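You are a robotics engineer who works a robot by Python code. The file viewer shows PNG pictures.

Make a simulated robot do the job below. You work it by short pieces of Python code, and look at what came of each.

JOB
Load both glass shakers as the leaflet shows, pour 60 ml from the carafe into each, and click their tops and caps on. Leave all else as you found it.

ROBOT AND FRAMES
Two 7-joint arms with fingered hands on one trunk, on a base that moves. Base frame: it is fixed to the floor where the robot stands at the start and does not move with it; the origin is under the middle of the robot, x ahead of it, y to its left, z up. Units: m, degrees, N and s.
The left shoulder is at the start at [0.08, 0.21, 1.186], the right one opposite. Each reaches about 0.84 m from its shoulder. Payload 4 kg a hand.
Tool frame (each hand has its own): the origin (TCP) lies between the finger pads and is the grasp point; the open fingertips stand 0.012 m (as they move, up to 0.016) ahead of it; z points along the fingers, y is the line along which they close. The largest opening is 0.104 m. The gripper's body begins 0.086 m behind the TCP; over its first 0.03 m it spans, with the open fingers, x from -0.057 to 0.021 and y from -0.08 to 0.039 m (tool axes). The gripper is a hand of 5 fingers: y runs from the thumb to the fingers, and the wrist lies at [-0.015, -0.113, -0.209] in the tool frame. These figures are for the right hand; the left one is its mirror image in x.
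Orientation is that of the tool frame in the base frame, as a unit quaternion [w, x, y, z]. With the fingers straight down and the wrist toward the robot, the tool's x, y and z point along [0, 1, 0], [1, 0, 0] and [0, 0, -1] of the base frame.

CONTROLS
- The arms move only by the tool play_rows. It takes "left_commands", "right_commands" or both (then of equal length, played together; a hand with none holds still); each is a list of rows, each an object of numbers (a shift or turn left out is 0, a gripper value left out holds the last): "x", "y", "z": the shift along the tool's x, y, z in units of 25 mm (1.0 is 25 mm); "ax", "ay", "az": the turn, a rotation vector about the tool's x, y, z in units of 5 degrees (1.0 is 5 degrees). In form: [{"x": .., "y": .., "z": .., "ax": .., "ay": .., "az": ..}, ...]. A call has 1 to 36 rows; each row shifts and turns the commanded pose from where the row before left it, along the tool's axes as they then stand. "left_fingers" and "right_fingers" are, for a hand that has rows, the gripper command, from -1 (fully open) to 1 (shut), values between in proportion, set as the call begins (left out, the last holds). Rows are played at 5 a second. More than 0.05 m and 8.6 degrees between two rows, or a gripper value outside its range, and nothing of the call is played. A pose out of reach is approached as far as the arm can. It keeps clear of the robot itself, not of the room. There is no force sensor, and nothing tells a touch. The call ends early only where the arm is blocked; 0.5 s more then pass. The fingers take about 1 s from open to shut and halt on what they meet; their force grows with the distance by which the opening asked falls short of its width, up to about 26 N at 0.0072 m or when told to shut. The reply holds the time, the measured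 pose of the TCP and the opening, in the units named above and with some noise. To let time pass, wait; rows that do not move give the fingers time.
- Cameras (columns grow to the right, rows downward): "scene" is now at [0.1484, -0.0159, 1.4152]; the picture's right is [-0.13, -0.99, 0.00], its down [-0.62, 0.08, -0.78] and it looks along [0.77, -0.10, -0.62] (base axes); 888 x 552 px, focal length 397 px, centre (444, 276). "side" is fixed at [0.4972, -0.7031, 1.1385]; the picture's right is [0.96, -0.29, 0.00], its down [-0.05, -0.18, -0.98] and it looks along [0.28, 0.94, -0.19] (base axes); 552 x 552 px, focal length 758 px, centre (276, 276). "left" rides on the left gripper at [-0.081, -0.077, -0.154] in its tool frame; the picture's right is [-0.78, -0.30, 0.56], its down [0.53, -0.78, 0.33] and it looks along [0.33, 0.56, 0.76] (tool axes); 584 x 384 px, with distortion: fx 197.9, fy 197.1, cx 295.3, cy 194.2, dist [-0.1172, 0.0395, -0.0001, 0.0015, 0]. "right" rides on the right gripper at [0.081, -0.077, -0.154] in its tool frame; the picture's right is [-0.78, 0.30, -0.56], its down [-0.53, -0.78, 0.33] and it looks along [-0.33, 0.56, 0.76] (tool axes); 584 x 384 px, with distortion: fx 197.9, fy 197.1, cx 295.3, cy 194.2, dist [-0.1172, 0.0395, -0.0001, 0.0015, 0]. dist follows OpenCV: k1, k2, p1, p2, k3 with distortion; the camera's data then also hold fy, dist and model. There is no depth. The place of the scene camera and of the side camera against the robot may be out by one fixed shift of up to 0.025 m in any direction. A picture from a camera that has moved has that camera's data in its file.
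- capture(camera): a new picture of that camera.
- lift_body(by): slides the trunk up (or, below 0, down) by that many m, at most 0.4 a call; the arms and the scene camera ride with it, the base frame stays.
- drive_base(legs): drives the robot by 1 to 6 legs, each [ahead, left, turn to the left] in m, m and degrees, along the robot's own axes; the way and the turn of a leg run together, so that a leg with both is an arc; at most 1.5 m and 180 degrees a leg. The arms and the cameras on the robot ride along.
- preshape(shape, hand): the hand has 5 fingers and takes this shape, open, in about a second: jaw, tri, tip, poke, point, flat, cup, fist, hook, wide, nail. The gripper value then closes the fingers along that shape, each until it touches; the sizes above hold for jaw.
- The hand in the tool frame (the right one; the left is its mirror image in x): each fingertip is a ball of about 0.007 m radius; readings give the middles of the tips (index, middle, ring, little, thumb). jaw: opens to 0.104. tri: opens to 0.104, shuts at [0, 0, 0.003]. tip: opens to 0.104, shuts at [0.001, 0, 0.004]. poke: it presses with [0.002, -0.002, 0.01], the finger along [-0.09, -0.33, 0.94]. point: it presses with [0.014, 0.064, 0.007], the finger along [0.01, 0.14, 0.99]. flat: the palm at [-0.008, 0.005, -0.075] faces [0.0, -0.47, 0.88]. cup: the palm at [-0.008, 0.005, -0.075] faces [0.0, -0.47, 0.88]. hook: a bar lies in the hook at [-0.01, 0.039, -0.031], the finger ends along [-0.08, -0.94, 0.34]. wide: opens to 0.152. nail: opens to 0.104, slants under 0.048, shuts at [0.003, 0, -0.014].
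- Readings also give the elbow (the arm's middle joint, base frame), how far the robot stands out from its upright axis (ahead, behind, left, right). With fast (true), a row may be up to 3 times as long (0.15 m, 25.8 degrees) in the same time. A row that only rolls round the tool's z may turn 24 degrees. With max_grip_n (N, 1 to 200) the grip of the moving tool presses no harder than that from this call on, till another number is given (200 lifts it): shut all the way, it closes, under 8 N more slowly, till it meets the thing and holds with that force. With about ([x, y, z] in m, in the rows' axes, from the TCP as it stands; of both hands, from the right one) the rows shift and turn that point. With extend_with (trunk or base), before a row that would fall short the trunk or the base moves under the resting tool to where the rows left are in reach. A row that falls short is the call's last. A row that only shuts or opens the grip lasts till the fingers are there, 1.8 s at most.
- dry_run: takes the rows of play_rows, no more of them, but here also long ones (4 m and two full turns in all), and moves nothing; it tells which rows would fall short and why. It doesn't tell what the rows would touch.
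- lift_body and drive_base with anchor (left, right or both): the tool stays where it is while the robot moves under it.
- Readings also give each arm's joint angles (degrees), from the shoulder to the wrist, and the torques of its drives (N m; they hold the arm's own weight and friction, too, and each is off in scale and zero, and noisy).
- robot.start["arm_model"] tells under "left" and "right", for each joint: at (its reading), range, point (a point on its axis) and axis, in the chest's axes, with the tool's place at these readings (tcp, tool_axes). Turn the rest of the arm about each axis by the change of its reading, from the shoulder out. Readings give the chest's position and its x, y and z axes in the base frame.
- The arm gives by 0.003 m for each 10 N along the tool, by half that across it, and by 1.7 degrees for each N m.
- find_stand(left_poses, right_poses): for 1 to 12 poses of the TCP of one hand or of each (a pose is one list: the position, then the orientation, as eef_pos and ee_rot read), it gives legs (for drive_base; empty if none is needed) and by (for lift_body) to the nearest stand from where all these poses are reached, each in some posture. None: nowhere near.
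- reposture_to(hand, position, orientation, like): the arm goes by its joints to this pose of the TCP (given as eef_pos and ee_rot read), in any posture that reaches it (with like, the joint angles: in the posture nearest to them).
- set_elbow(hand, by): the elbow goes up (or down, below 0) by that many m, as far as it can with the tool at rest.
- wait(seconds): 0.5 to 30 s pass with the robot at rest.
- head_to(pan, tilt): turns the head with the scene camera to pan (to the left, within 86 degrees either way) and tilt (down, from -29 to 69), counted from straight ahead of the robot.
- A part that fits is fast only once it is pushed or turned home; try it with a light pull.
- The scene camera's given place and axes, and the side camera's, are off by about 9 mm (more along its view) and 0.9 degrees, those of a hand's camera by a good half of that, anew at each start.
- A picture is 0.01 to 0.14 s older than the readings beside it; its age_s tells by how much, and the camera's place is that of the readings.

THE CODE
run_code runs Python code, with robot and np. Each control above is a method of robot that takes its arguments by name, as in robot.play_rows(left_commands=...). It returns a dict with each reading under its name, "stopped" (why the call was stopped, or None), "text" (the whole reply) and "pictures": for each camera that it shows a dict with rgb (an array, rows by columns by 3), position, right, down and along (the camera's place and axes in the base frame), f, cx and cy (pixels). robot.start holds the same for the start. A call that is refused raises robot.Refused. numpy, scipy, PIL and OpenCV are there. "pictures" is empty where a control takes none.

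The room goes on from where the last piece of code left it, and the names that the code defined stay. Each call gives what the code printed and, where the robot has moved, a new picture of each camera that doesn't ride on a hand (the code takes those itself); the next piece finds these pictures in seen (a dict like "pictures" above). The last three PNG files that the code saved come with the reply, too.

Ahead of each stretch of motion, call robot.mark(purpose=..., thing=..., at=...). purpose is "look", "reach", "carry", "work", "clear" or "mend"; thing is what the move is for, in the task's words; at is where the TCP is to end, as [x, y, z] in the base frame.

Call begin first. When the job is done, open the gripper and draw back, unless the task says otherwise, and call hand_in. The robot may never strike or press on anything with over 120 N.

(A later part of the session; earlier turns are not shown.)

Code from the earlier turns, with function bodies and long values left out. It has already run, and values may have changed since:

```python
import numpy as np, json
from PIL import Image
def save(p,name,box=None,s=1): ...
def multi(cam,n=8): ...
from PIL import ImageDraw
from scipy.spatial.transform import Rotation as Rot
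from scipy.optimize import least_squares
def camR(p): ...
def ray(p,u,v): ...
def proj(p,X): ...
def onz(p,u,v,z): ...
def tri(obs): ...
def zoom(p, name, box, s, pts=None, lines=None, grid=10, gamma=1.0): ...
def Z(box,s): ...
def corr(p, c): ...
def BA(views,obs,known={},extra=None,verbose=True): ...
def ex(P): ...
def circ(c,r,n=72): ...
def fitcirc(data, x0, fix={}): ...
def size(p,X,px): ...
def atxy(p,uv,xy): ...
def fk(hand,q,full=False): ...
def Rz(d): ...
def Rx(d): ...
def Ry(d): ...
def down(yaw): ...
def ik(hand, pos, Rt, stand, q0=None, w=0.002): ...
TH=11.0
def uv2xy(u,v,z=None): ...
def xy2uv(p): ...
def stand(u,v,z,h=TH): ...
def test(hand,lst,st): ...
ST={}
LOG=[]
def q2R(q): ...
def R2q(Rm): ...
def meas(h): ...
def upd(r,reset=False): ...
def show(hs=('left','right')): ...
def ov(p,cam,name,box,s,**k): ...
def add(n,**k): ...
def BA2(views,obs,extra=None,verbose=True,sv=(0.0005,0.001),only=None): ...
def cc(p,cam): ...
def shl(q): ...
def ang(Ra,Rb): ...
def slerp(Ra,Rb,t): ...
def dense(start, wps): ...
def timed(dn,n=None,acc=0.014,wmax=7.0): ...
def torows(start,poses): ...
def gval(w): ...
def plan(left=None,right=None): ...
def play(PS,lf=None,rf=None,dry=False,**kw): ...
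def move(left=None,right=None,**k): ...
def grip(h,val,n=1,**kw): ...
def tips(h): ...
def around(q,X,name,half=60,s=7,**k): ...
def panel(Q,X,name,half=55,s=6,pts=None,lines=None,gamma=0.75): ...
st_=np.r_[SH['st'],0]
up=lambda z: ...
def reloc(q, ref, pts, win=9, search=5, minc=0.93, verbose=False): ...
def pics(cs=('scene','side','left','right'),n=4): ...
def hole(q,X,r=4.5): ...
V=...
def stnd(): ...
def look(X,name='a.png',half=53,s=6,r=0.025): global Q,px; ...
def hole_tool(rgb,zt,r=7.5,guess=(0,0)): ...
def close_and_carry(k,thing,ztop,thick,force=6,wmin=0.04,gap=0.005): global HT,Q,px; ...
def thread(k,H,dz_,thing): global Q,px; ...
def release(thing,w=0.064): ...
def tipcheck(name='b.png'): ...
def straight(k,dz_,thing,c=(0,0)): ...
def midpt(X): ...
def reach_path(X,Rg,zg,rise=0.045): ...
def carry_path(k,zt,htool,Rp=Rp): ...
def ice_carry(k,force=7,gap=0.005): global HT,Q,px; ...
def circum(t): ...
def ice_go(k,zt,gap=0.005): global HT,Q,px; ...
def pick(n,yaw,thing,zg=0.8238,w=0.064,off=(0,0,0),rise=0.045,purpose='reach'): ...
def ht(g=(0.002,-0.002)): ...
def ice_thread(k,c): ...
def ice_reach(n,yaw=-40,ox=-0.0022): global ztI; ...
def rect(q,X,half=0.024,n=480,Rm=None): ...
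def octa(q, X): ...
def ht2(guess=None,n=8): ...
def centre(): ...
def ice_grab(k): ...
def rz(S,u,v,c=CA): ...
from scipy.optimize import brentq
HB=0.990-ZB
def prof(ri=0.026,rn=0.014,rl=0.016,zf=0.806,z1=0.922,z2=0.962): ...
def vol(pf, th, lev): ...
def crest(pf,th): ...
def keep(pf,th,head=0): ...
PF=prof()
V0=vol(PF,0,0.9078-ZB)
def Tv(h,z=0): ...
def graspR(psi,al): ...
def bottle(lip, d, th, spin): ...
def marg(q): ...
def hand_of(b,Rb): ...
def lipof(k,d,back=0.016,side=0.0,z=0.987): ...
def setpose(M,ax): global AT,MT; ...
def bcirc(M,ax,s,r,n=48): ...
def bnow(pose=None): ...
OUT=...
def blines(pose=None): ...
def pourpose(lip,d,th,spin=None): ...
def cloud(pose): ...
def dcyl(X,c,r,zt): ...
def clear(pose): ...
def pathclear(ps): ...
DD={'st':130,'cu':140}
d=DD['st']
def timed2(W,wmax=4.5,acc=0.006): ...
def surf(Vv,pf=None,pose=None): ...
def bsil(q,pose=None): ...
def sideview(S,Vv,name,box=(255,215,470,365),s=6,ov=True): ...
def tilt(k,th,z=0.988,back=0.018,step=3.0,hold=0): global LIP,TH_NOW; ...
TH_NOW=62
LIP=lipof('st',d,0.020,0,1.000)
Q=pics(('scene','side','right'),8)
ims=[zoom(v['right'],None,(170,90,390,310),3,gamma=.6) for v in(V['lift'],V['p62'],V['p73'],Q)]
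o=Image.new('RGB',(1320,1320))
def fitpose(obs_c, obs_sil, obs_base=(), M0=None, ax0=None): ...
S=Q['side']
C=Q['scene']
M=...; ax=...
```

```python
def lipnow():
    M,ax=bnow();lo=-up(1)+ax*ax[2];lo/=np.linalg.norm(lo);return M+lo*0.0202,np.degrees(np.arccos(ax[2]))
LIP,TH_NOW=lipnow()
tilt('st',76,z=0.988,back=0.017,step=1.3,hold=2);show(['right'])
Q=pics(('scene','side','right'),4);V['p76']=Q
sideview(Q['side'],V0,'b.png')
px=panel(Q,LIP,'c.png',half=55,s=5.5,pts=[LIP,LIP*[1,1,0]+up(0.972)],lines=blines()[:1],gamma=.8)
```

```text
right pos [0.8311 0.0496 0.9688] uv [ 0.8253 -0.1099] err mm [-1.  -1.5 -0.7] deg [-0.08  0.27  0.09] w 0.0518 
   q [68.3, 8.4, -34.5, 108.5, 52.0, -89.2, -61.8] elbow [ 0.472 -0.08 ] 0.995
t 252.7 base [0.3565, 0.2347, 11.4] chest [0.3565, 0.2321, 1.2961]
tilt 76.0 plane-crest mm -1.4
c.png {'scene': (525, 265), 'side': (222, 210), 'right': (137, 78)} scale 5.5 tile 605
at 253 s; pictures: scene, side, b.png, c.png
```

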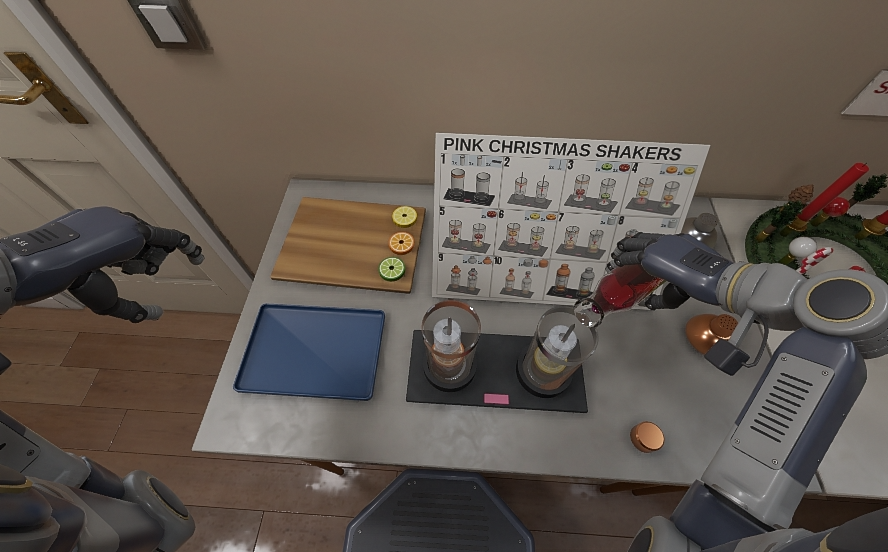

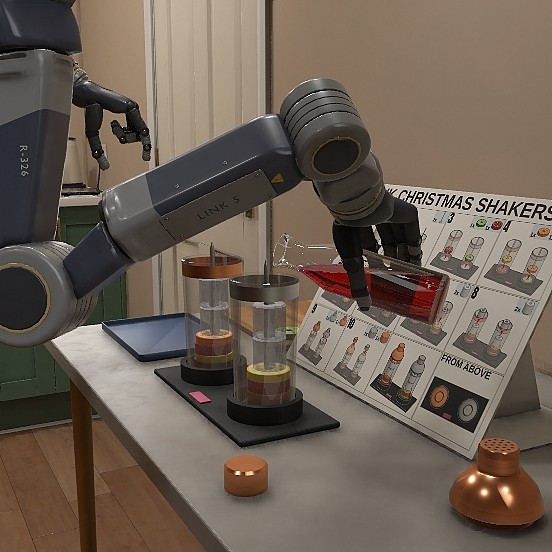

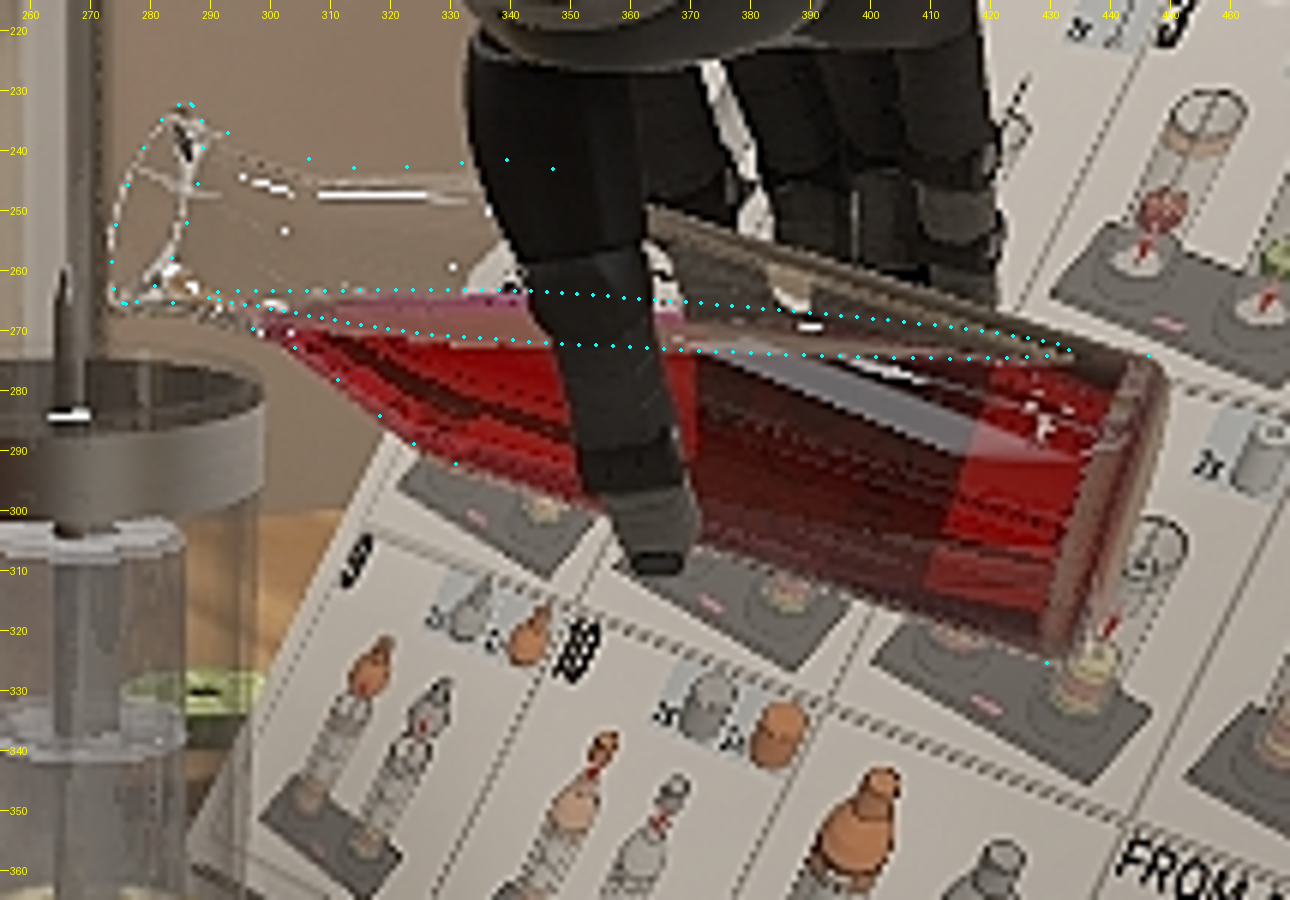

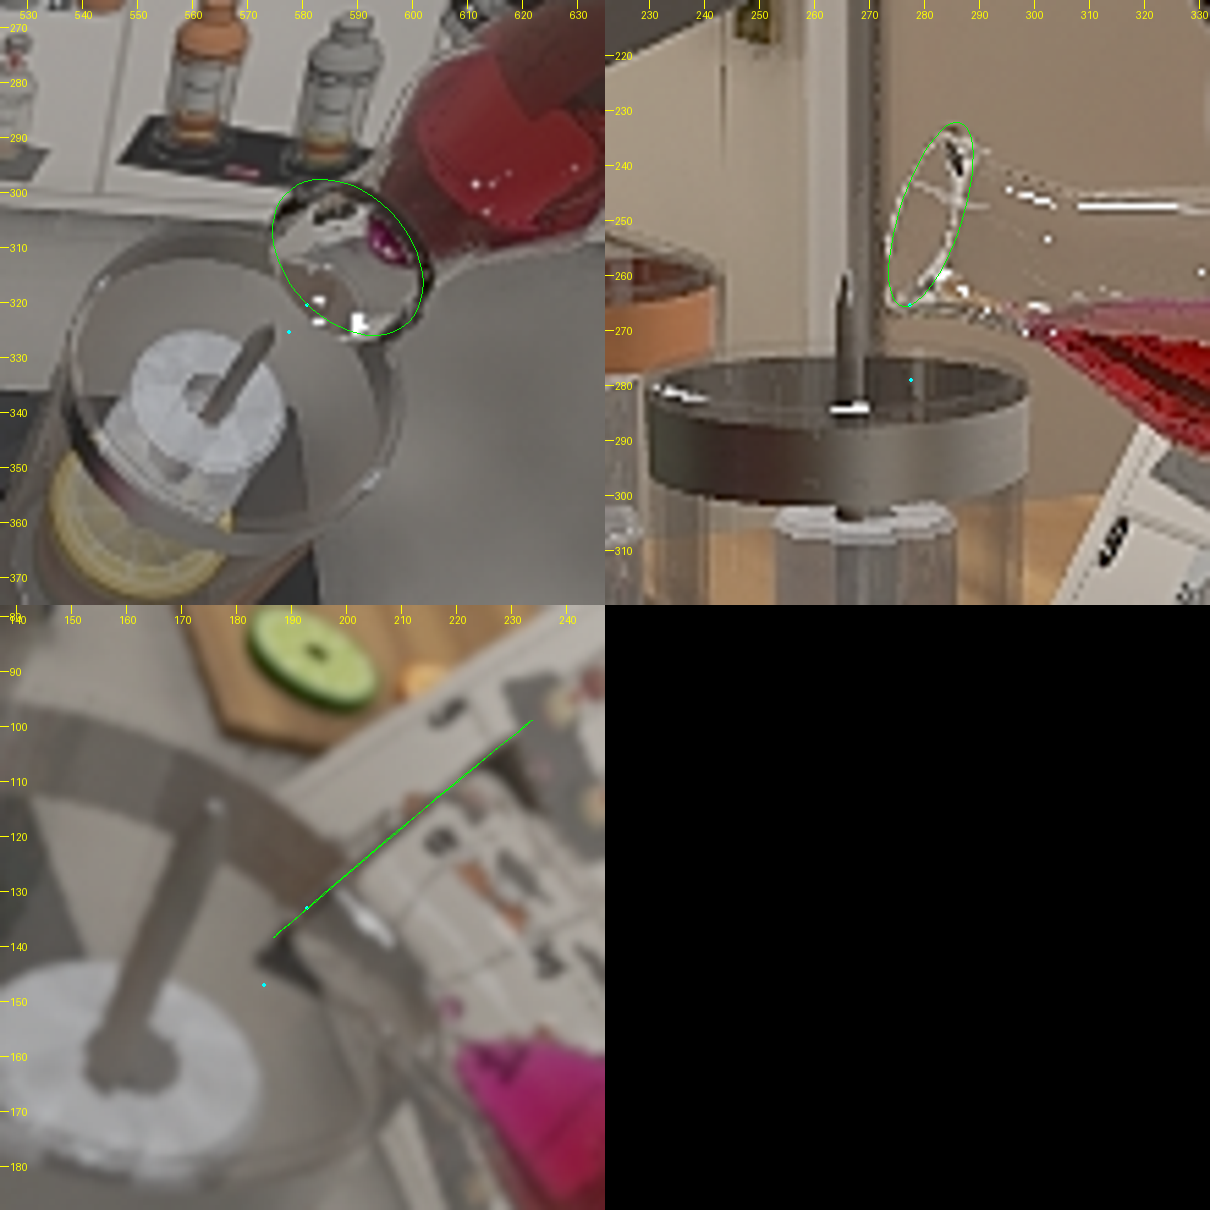

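```python
def snap():
    r=robot.capture(camera='side');return r.get('clock'),cc(r['pictures']['side'],'side')
def strip(fr,name,box=(222,225,330,425),s=3):
    ims=[zoom(f[1],None,box,s,gamma=.85,grid=20) for f in fr];w,h=ims[0].size;n=min(4,len(ims));o=Image.new('RGB',(w*n,h*((len(ims)+n-1)//n)))
    for i,im in enumerate(ims):
        ImageDraw.Draw(im).text((w-60,h-14),str(fr[i][0]),fill=(255,255,255));o.paste(im,((i%n)*w,(i//n)*h))
    o.save(name)
tilt('st',79,back=0.017,step=1.0);fr=[snap()]
for i in range(3):
    upd(robot.wait(seconds=0.6));fr.append(snap())
strip(fr,'a.png');sideview(fr[-1][1],V0-10,'b.png');show(['right'])
```

```text
tilt 79.0 plane-crest mm 2.0
right pos [0.8338 0.0499 0.9768] uv [ 0.828  -0.1101] err mm [ 1.  -0.7  1.3] deg [-0.08  0.18  0.38] w 0.0518 
   q [68.2, 7.7, -34.6, 110.8, 50.7, -88.7, -62.9] elbow [ 0.471 -0.076] 0.9963
t 256.1 base [0.3565, 0.2347, 11.4] chest [0.3565, 0.2321, 1.2961]
at 256 s; pictures: scene, side, a.png, b.png
```

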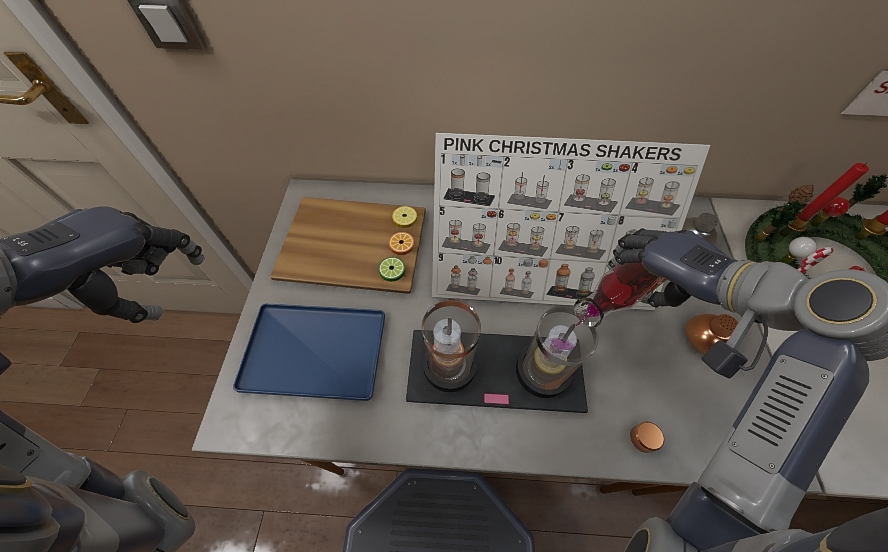

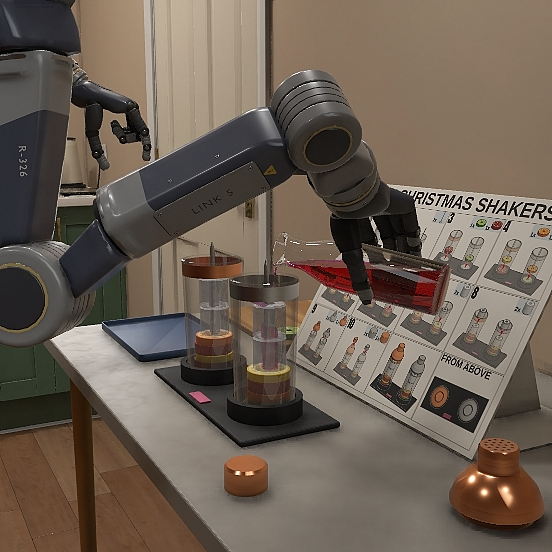

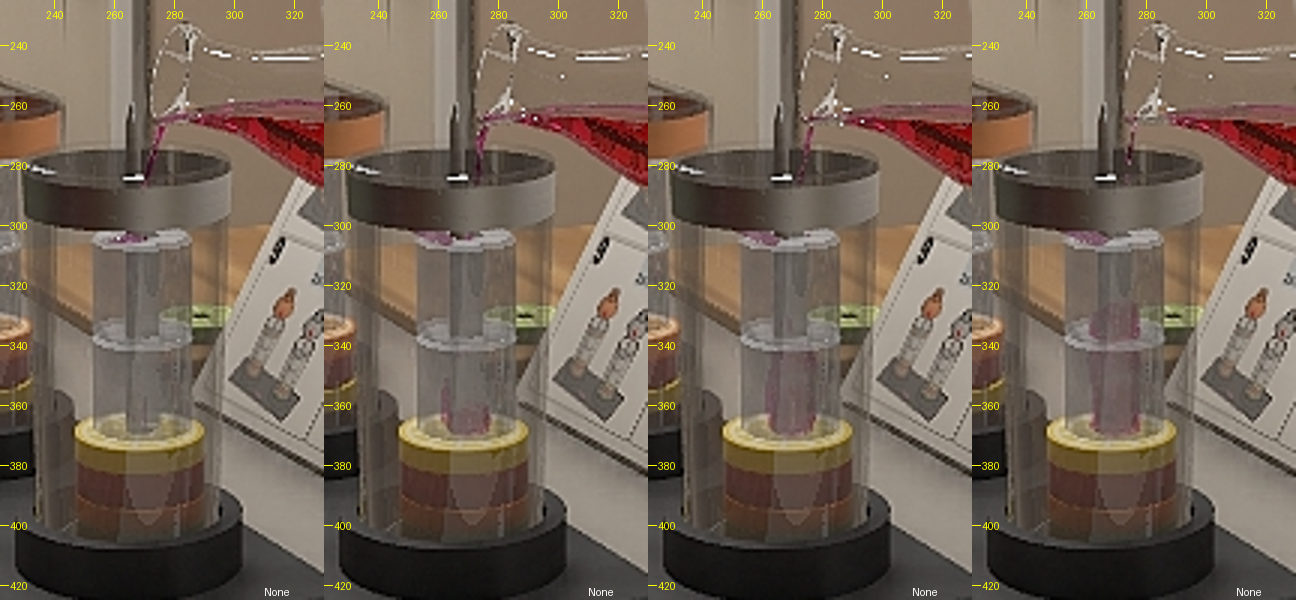

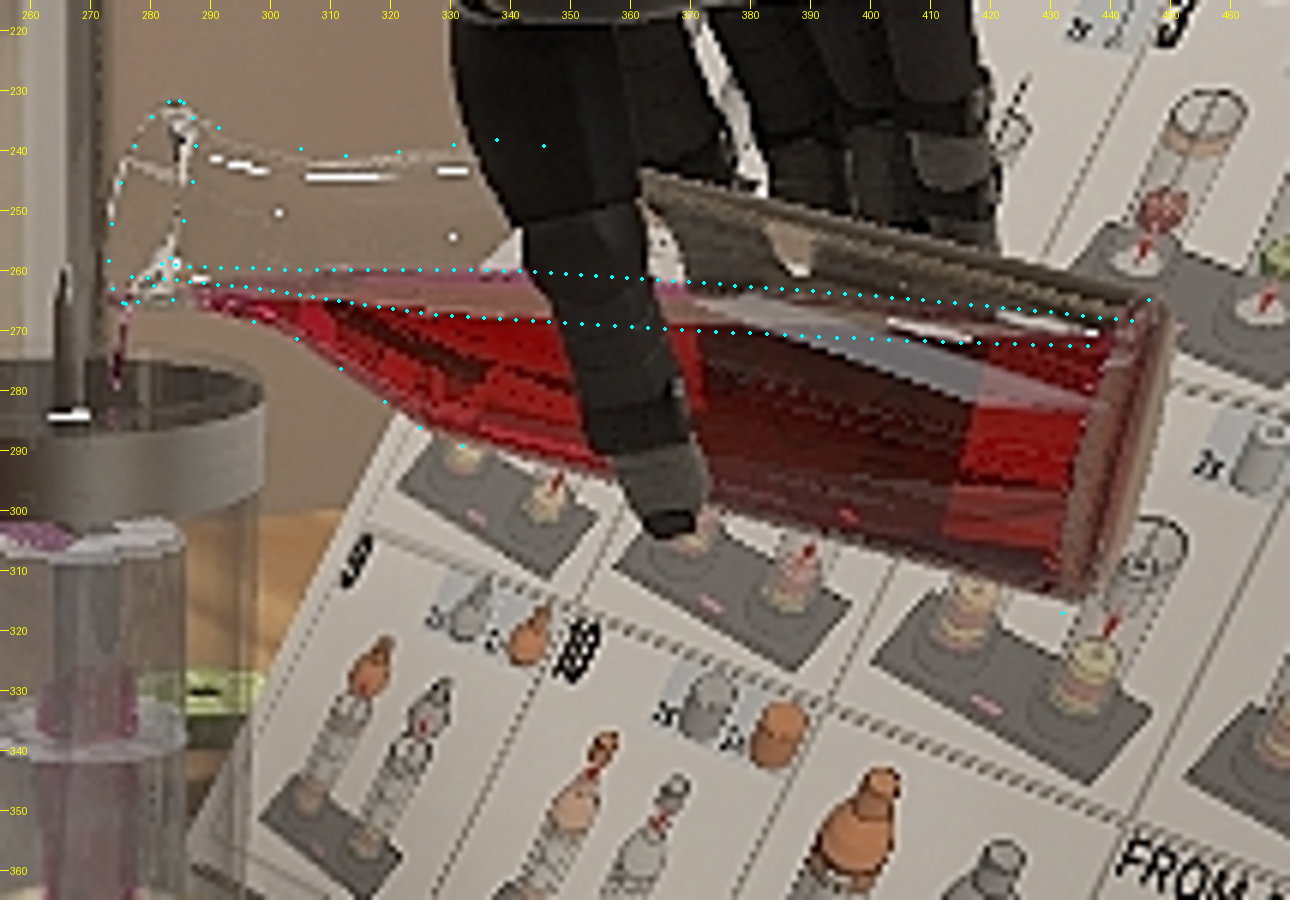

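```python
Q=pics(('side','scene','right'),3);V['p79']=Q;S=Q['side']
sideview(S,V0-25,'b.png',ov=False)
strip([(0,S)],'a.png',s=6)
px=panel({k:Q[k] for k in('scene','right')},LIP-up(0.03),'c.png',half=55,s=5.5,gamma=.8)
```

```text
c.png {'scene': (519, 274), 'right': (122, 103)} scale 5.5 tile 605
at 260 s; pictures: b.png, a.png, c.png
```

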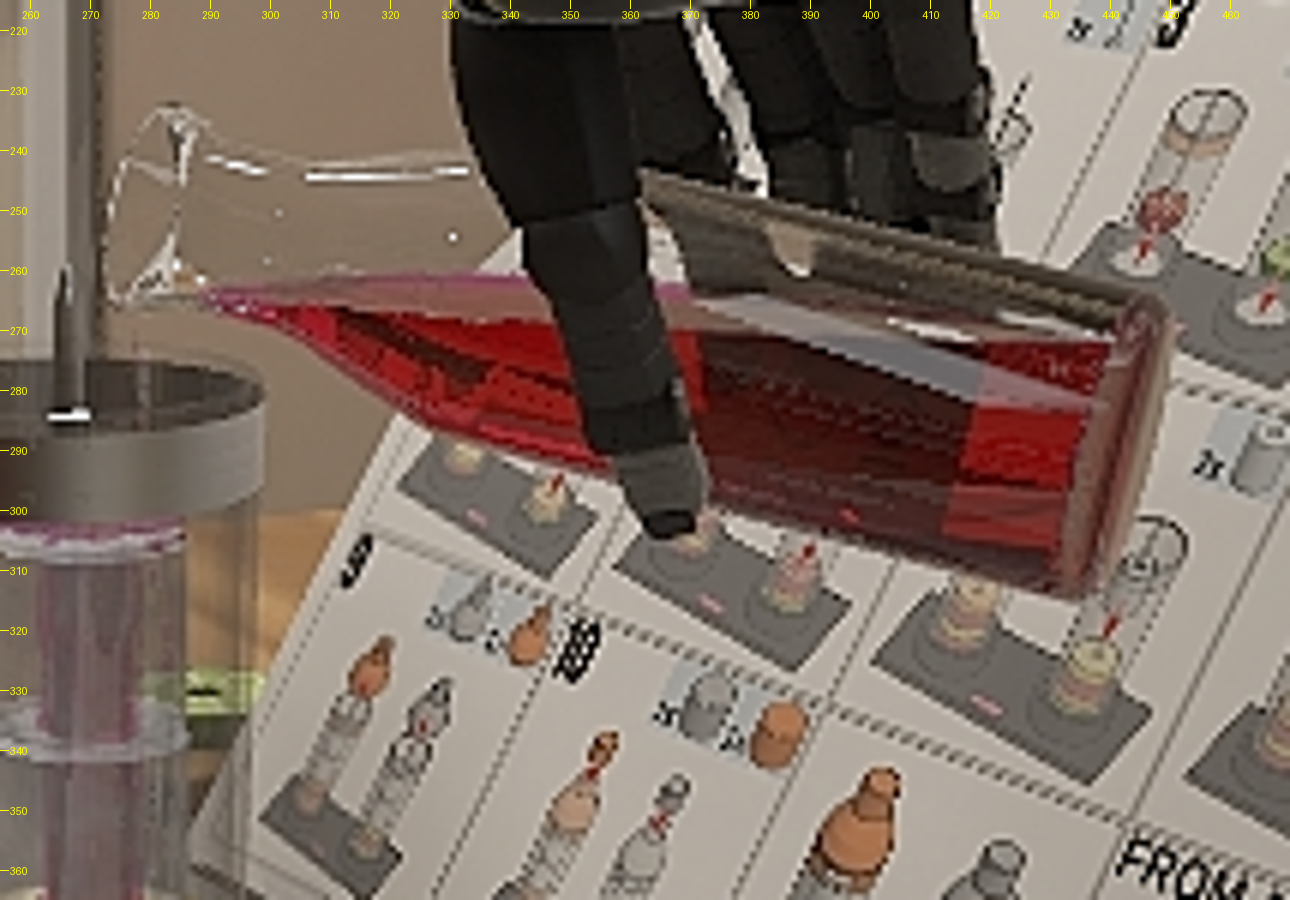

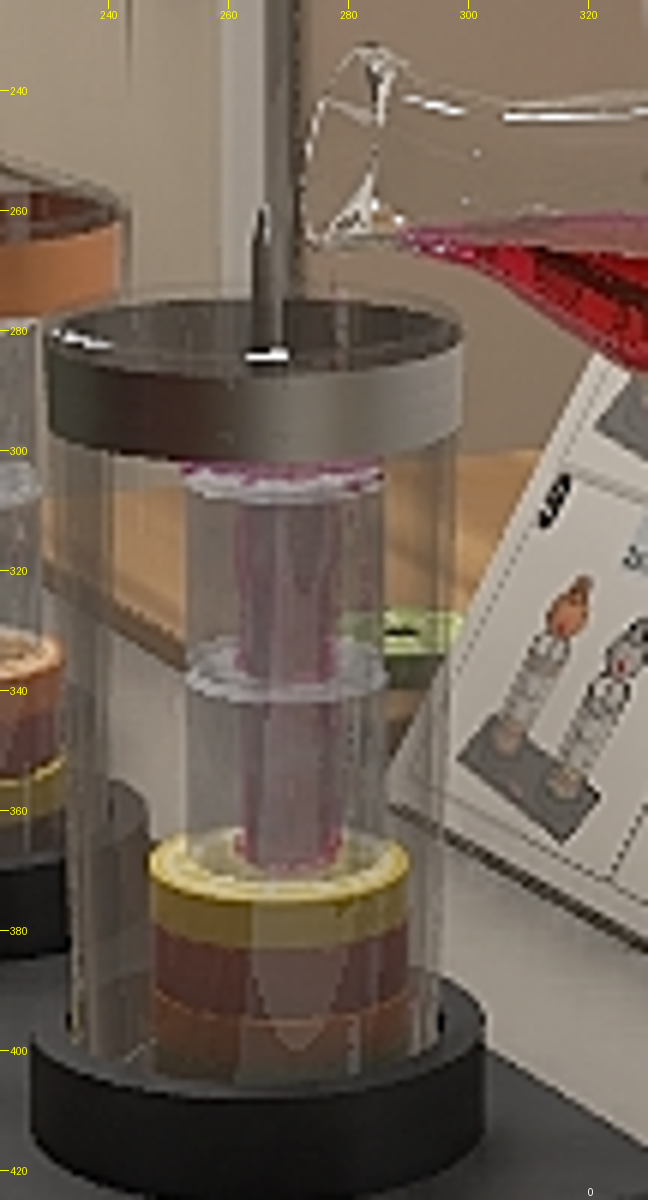

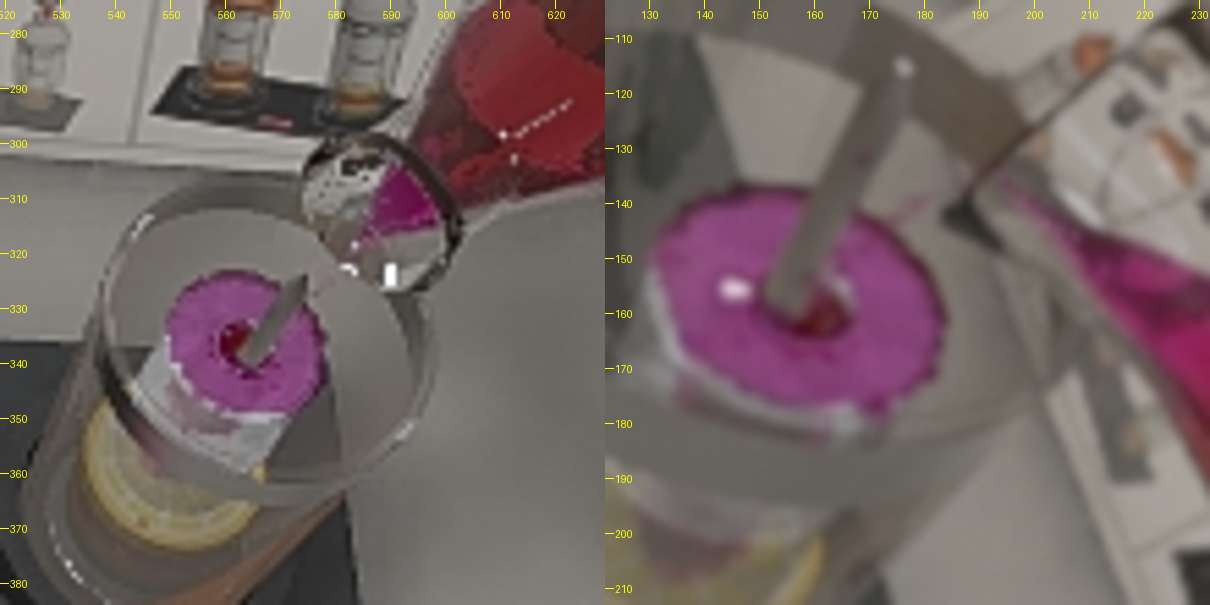

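```python
def redmask(S):
    a=S['rgb'].astype(float);return (a[...,0]-a[...,1])/(a[...,0]+a[...,1]+6)
ims=[]
for k in('p62','p73','p76','p79'):
    m=redmask(V[k]['side']);ims.append(zoom(dict(rgb=np.dstack([np.clip(m*280,0,255)]*3)),None,(270,235,460,360),3.5,grid=20))
w,h=ims[0].size;o=Image.new('RGB',(2*w,2*h))
for i,im in enumerate(ims):o.paste(im,((i%2)*w,(i//2)*h))
o.save('a.png')
```

```text
at 260 s; pictures: a.png
```

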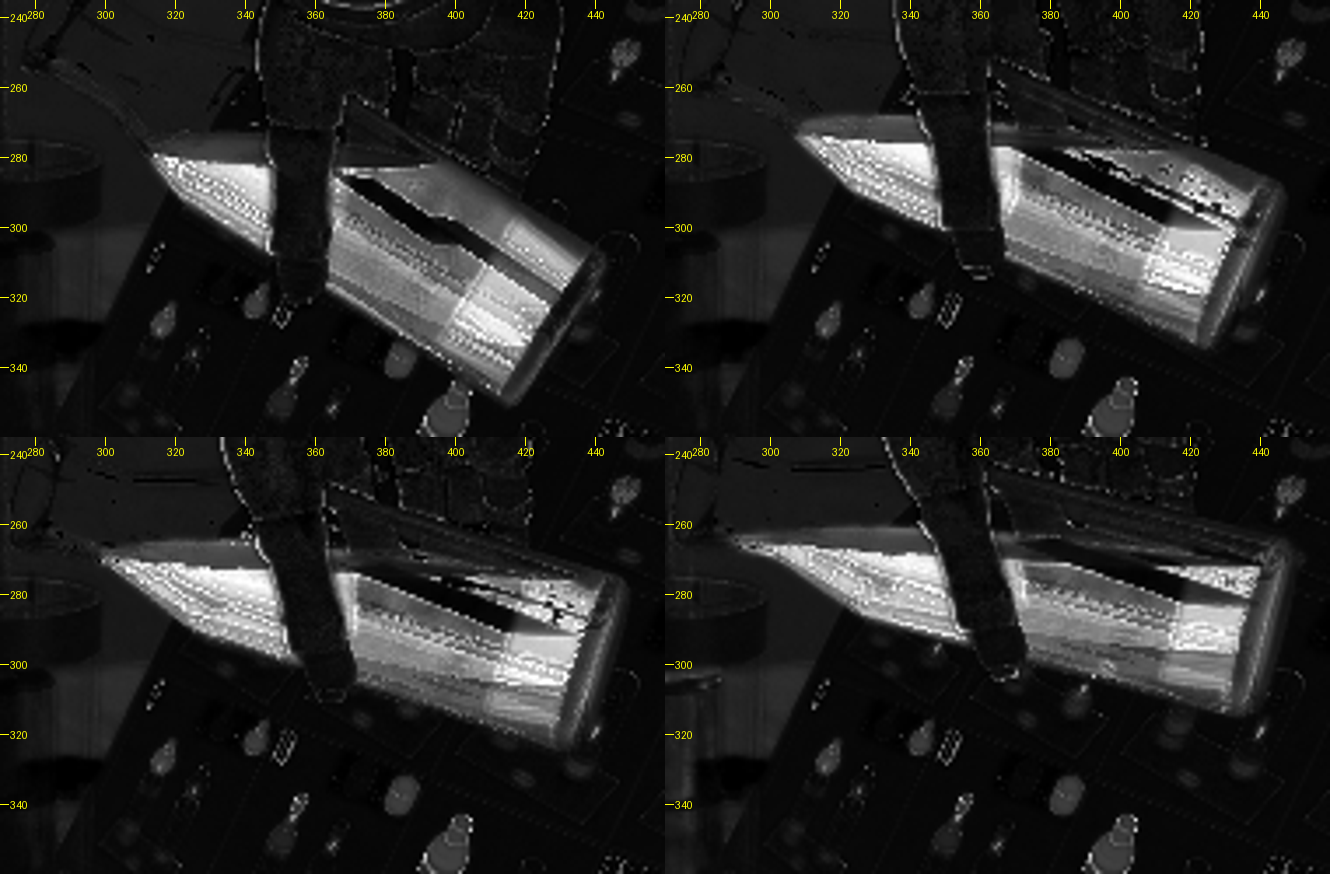

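```python
from scipy.ndimage import map_coordinates,gaussian_filter1d,gaussian_filter
def edge(img,uv,nrm,w,sign):
    t=np.arange(-w,w+0.01,0.1);P_=uv[:,None,:]+t[None,:,None]*nrm[:,None,:]-0.5
    pr=map_coordinates(img,[P_[...,1],P_[...,0]],order=1);g=sign*gaussian_filter1d(pr,5,axis=1,order=1,mode='nearest')*10
    return t,g
def surfpts(M,ax,lev,q,pf=None):
    pf=pf or PF;b=M-ax*HB;hi=up(1)-ax*ax[2];hi/=np.linalg.norm(hi);sd=np.cross(ax,hi);sd*=np.sign(sd@(q['position']-M));s,r=pf
    x=(lev-s*ax[2])/hi[2];ok=(np.abs(x)<r*0.8)&(s<0.145)&(s>0.012);y=np.sqrt(np.clip(r*r-x*x,0,None))
    return (b+s[:,None]*ax+x[:,None]*hi+y[:,None]*sd)[ok]
def measV(S,M,ax,Vg,name=None):
    a=S['rgb'].astype(float);lum=a[...,1];red=redmask(S)
    def sil(M,ax):
        n=np.cross(ax,M-ax*0.09-S['position']);n/=np.linalg.norm(n);n*=-np.sign(n[2]);return n
    n=sil(M,ax);ss=np.arange(0.058,0.182,0.001);rr=np.interp(ss,*zip(*OUT))
    def samp(img,X):
        uv=proj(S,X)-0.5;return map_coordinates(img,[uv[:,1],uv[:,0]],order=1)
    best=[]
    for d0 in np.arange(-0.006,0.0061,0.0002):
        for d1 in np.arange(-0.008,0.0081,0.0002):
            off=d0+(d1-d0)*(ss-0.058)/0.124;X=M-ax*ss[:,None]+n*(rr+off)[:,None]
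            best.append((np.clip(samp(lum,X+n*0.0007)-samp(lum,X-n*0.0007),-20,50).sum(),d0,d1))
    _,d0,d1=max(best);A_=M-ax*0.058+n*d0;B_=M-ax*0.182+n*d1;ax=(A_-B_)/np.linalg.norm(A_-B_);M=A_+ax*0.058;n=sil(M,ax)
    # axial: the shoulder's outline and the floor of the liquid
    v=S['position']-M;v-=ax*(v@ax);v/=np.linalg.norm(v);ph=np.radians(np.arange(25,70,2))[:,None];ring=0.029*(np.cos(ph)*v+np.sin(ph)*n)
    ds=np.arange(-0.006,0.006,0.0001);sc=[(samp(red,M-ax*(0.184-e-0.001)+ring)-samp(red,M-ax*(0.184-e+0.001)+ring)).sum() for e in ds];e=ds[np.argmax(sc)];M=M+ax*e
    th=np.degrees(np.arccos(ax[2]));l0=brentq(lambda l:vol(PF,th,l)-Vg,-0.03,0.25);ls=l0+np.arange(-0.006,0.006,0.00005)
    sc=[np.mean(np.clip(samp(red,X-up(0.0007))-samp(red,X+up(0.0007)),-0.1,0.3)) for X in(surfpts(M,ax,l,S) for l in ls)];l=ls[np.argmax(gaussian_filter1d(np.array(sc),3))]
    Vv=vol(PF,th,l);print('tilt %.2f off %.1f %.1f ax %.1f head %.1f V %.1f'%(th,d0*1e3,d1*1e3,e*1e3,(l-crest(PF,th))*1e3,Vv))
    if name:zoom(S,name,(int(proj(S,M)[0,0])-25,int(proj(S,M)[0,1])-30,int(proj(S,M)[0,0])+190,int(proj(S,M)[0,1])+120),6,pts=proj(S,np.vstack([surfpts(M,ax,l,S)[::6],(M-ax*ss[:,None]+n*rr[:,None])[::4],M-ax*0.184+ring[::3],bcirc(M,ax,0,0.0202,16)])),gamma=.85)
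    return Vv,M,ax
MT1,AT1=MT.copy(),AT.copy();MT0,AT0=np.array([0.1064,0.0097,-0.041]),np.array([0.9604,0.0386,-0.276])
def mk(lip,d,th):
    ax=Tv(d)*np.sin(np.radians(th))+up(np.cos(np.radians(th)));lo=Tv(d)*np.cos(np.radians(th))-up(np.sin(np.radians(th)));return lip-lo*0.0202,ax
measV(V['p62']['side'],*mk(lipof('st',130,0.020,0,1.0),130,62),V0,'a.png')
measV(V['p73']['side'],M,ax,V0)
measV(V['p76']['side'],*mk(lipof('st',130,0.017,0,0.988),130,76),V0,'b.png')
measV(V['p79']['side'],*bnow(),V0-15,'c.png');
```

```text
tilt 61.82 off -0.2 0.2 ax -0.6 head -24.4 V 214.5
tilt 70.90 off -0.8 -1.2 ax -1.3 head -11.0 V 210.5
tilt 76.72 off 0.4 -1.2 ax -1.9 head -0.8 V 213.0
tilt 79.54 off -0.8 -2.0 ax -2.3 head 2.0 V 200.1
at 260 s; pictures: a.png, b.png, c.png
```

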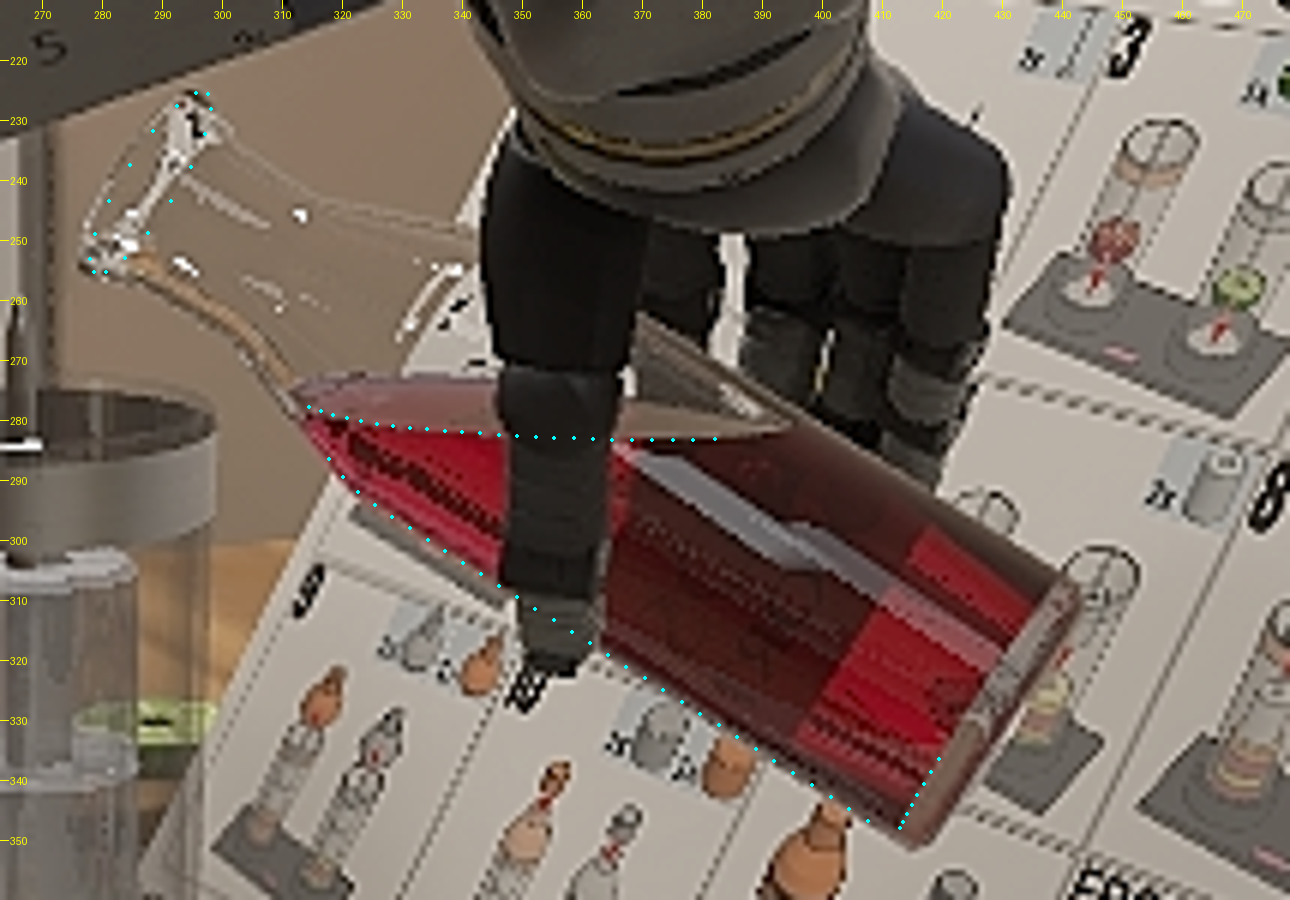

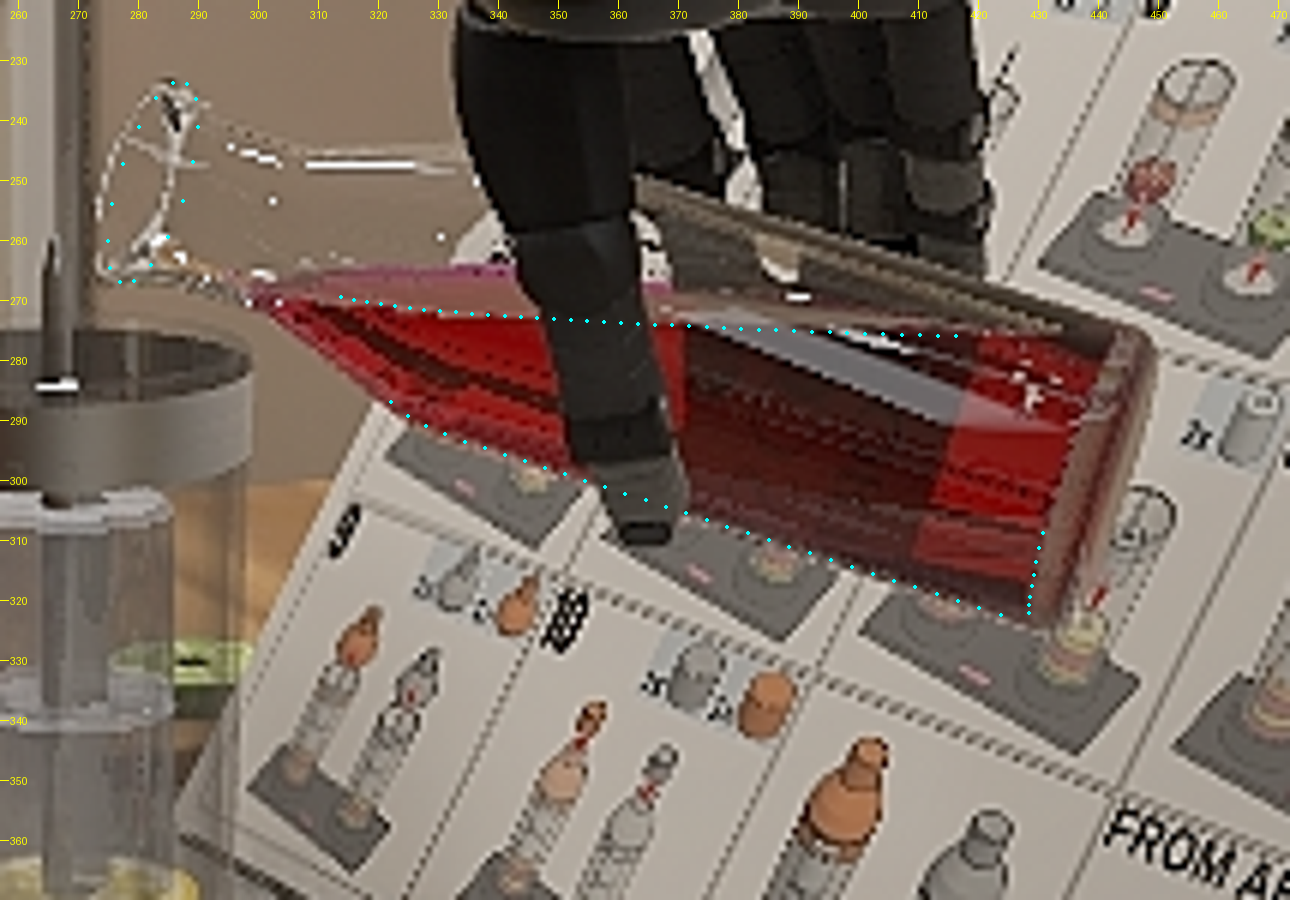

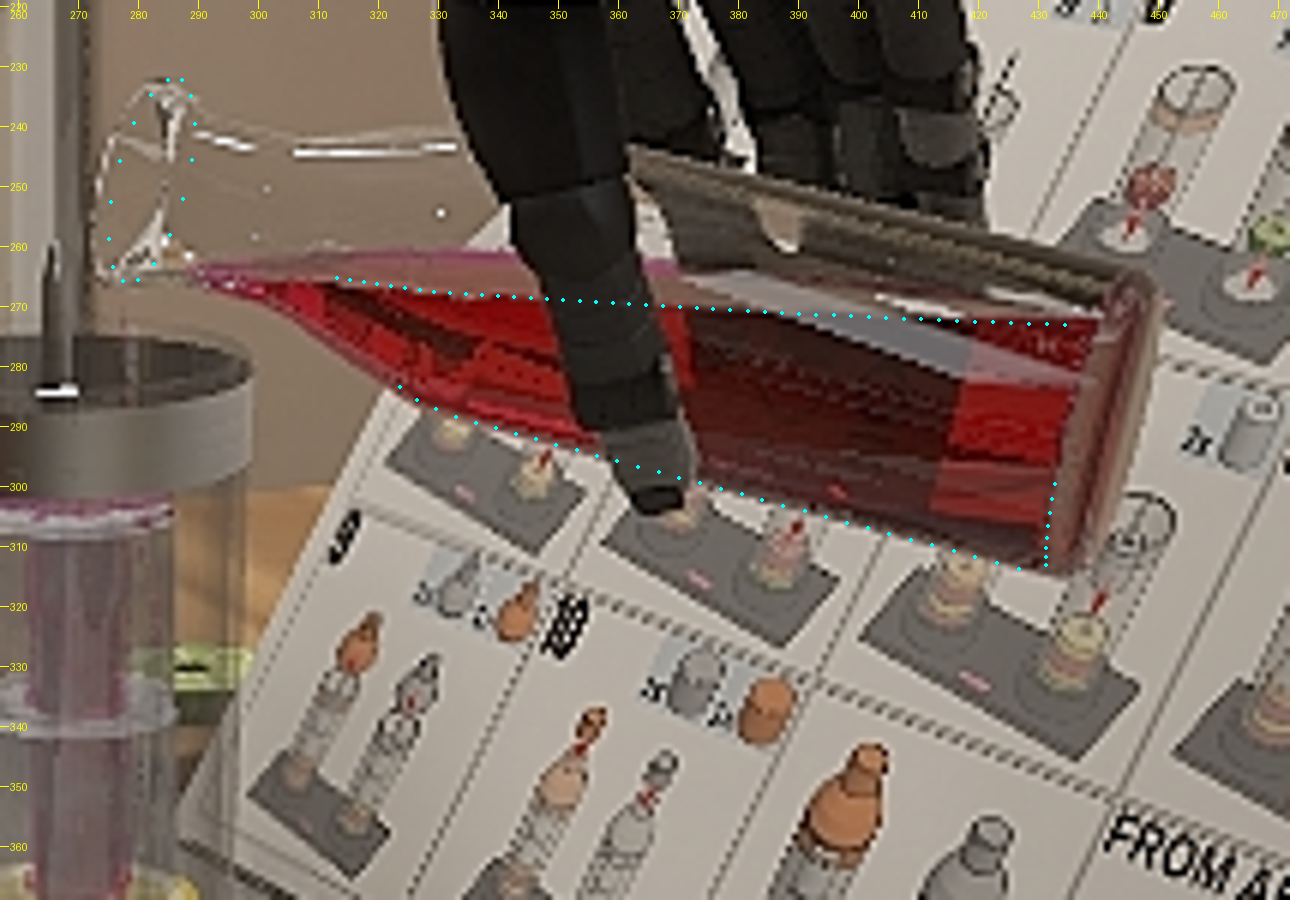

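```python
VF=213.0
print([(t,round(VF-keep(PF,t+0.54,0.002),1)) for t in(81.5,82,82.5,83)])
tilt('st',82,back=0.019,step=0.25);fr=[snap()]
for i in range(3):
    upd(robot.wait(seconds=0.7));fr.append(snap())
strip(fr,'a.png')
for f in fr:v_,M_,a_=measV(f[1],*bnow(),170,'b.png');print('poured',round(VF-v_,1))
show(['right'])
```

```text
[(81.5, np.float64(45.1)), (82, np.float64(51.8)), (82.5, np.float64(58.6)), (83, np.float64(65.4))]
tilt 83.08 off -0.0 -2.4 ax -2.4 head 5.1 V 178.5
poured 34.5
tilt 82.99 off -0.0 -2.2 ax -2.5 head 3.5 V 167.2
poured 45.8
tilt 82.99 off -0.0 -2.2 ax -2.5 head 2.5 V 159.1
poured 53.9
tilt 82.90 off -0.0 -2.0 ax -2.5 head 2.2 V 157.6
poured 55.4
right pos [0.8338 0.0478 0.9821] uv [ 0.8276 -0.1122] err mm [-0.9 -1.2  0.4] deg [-0.3  -0.05  0.18] w 0.0515 
   q [68.2, 6.9, -34.5, 112.6, 49.5, -87.7, -64.7] elbow [ 0.471 -0.071] 0.9964
t 268.8 base [0.3565, 0.2347, 11.4] chest [0.3564, 0.2321, 1.2961]
at 269 s; pictures: scene, side, a.png, b.png
```

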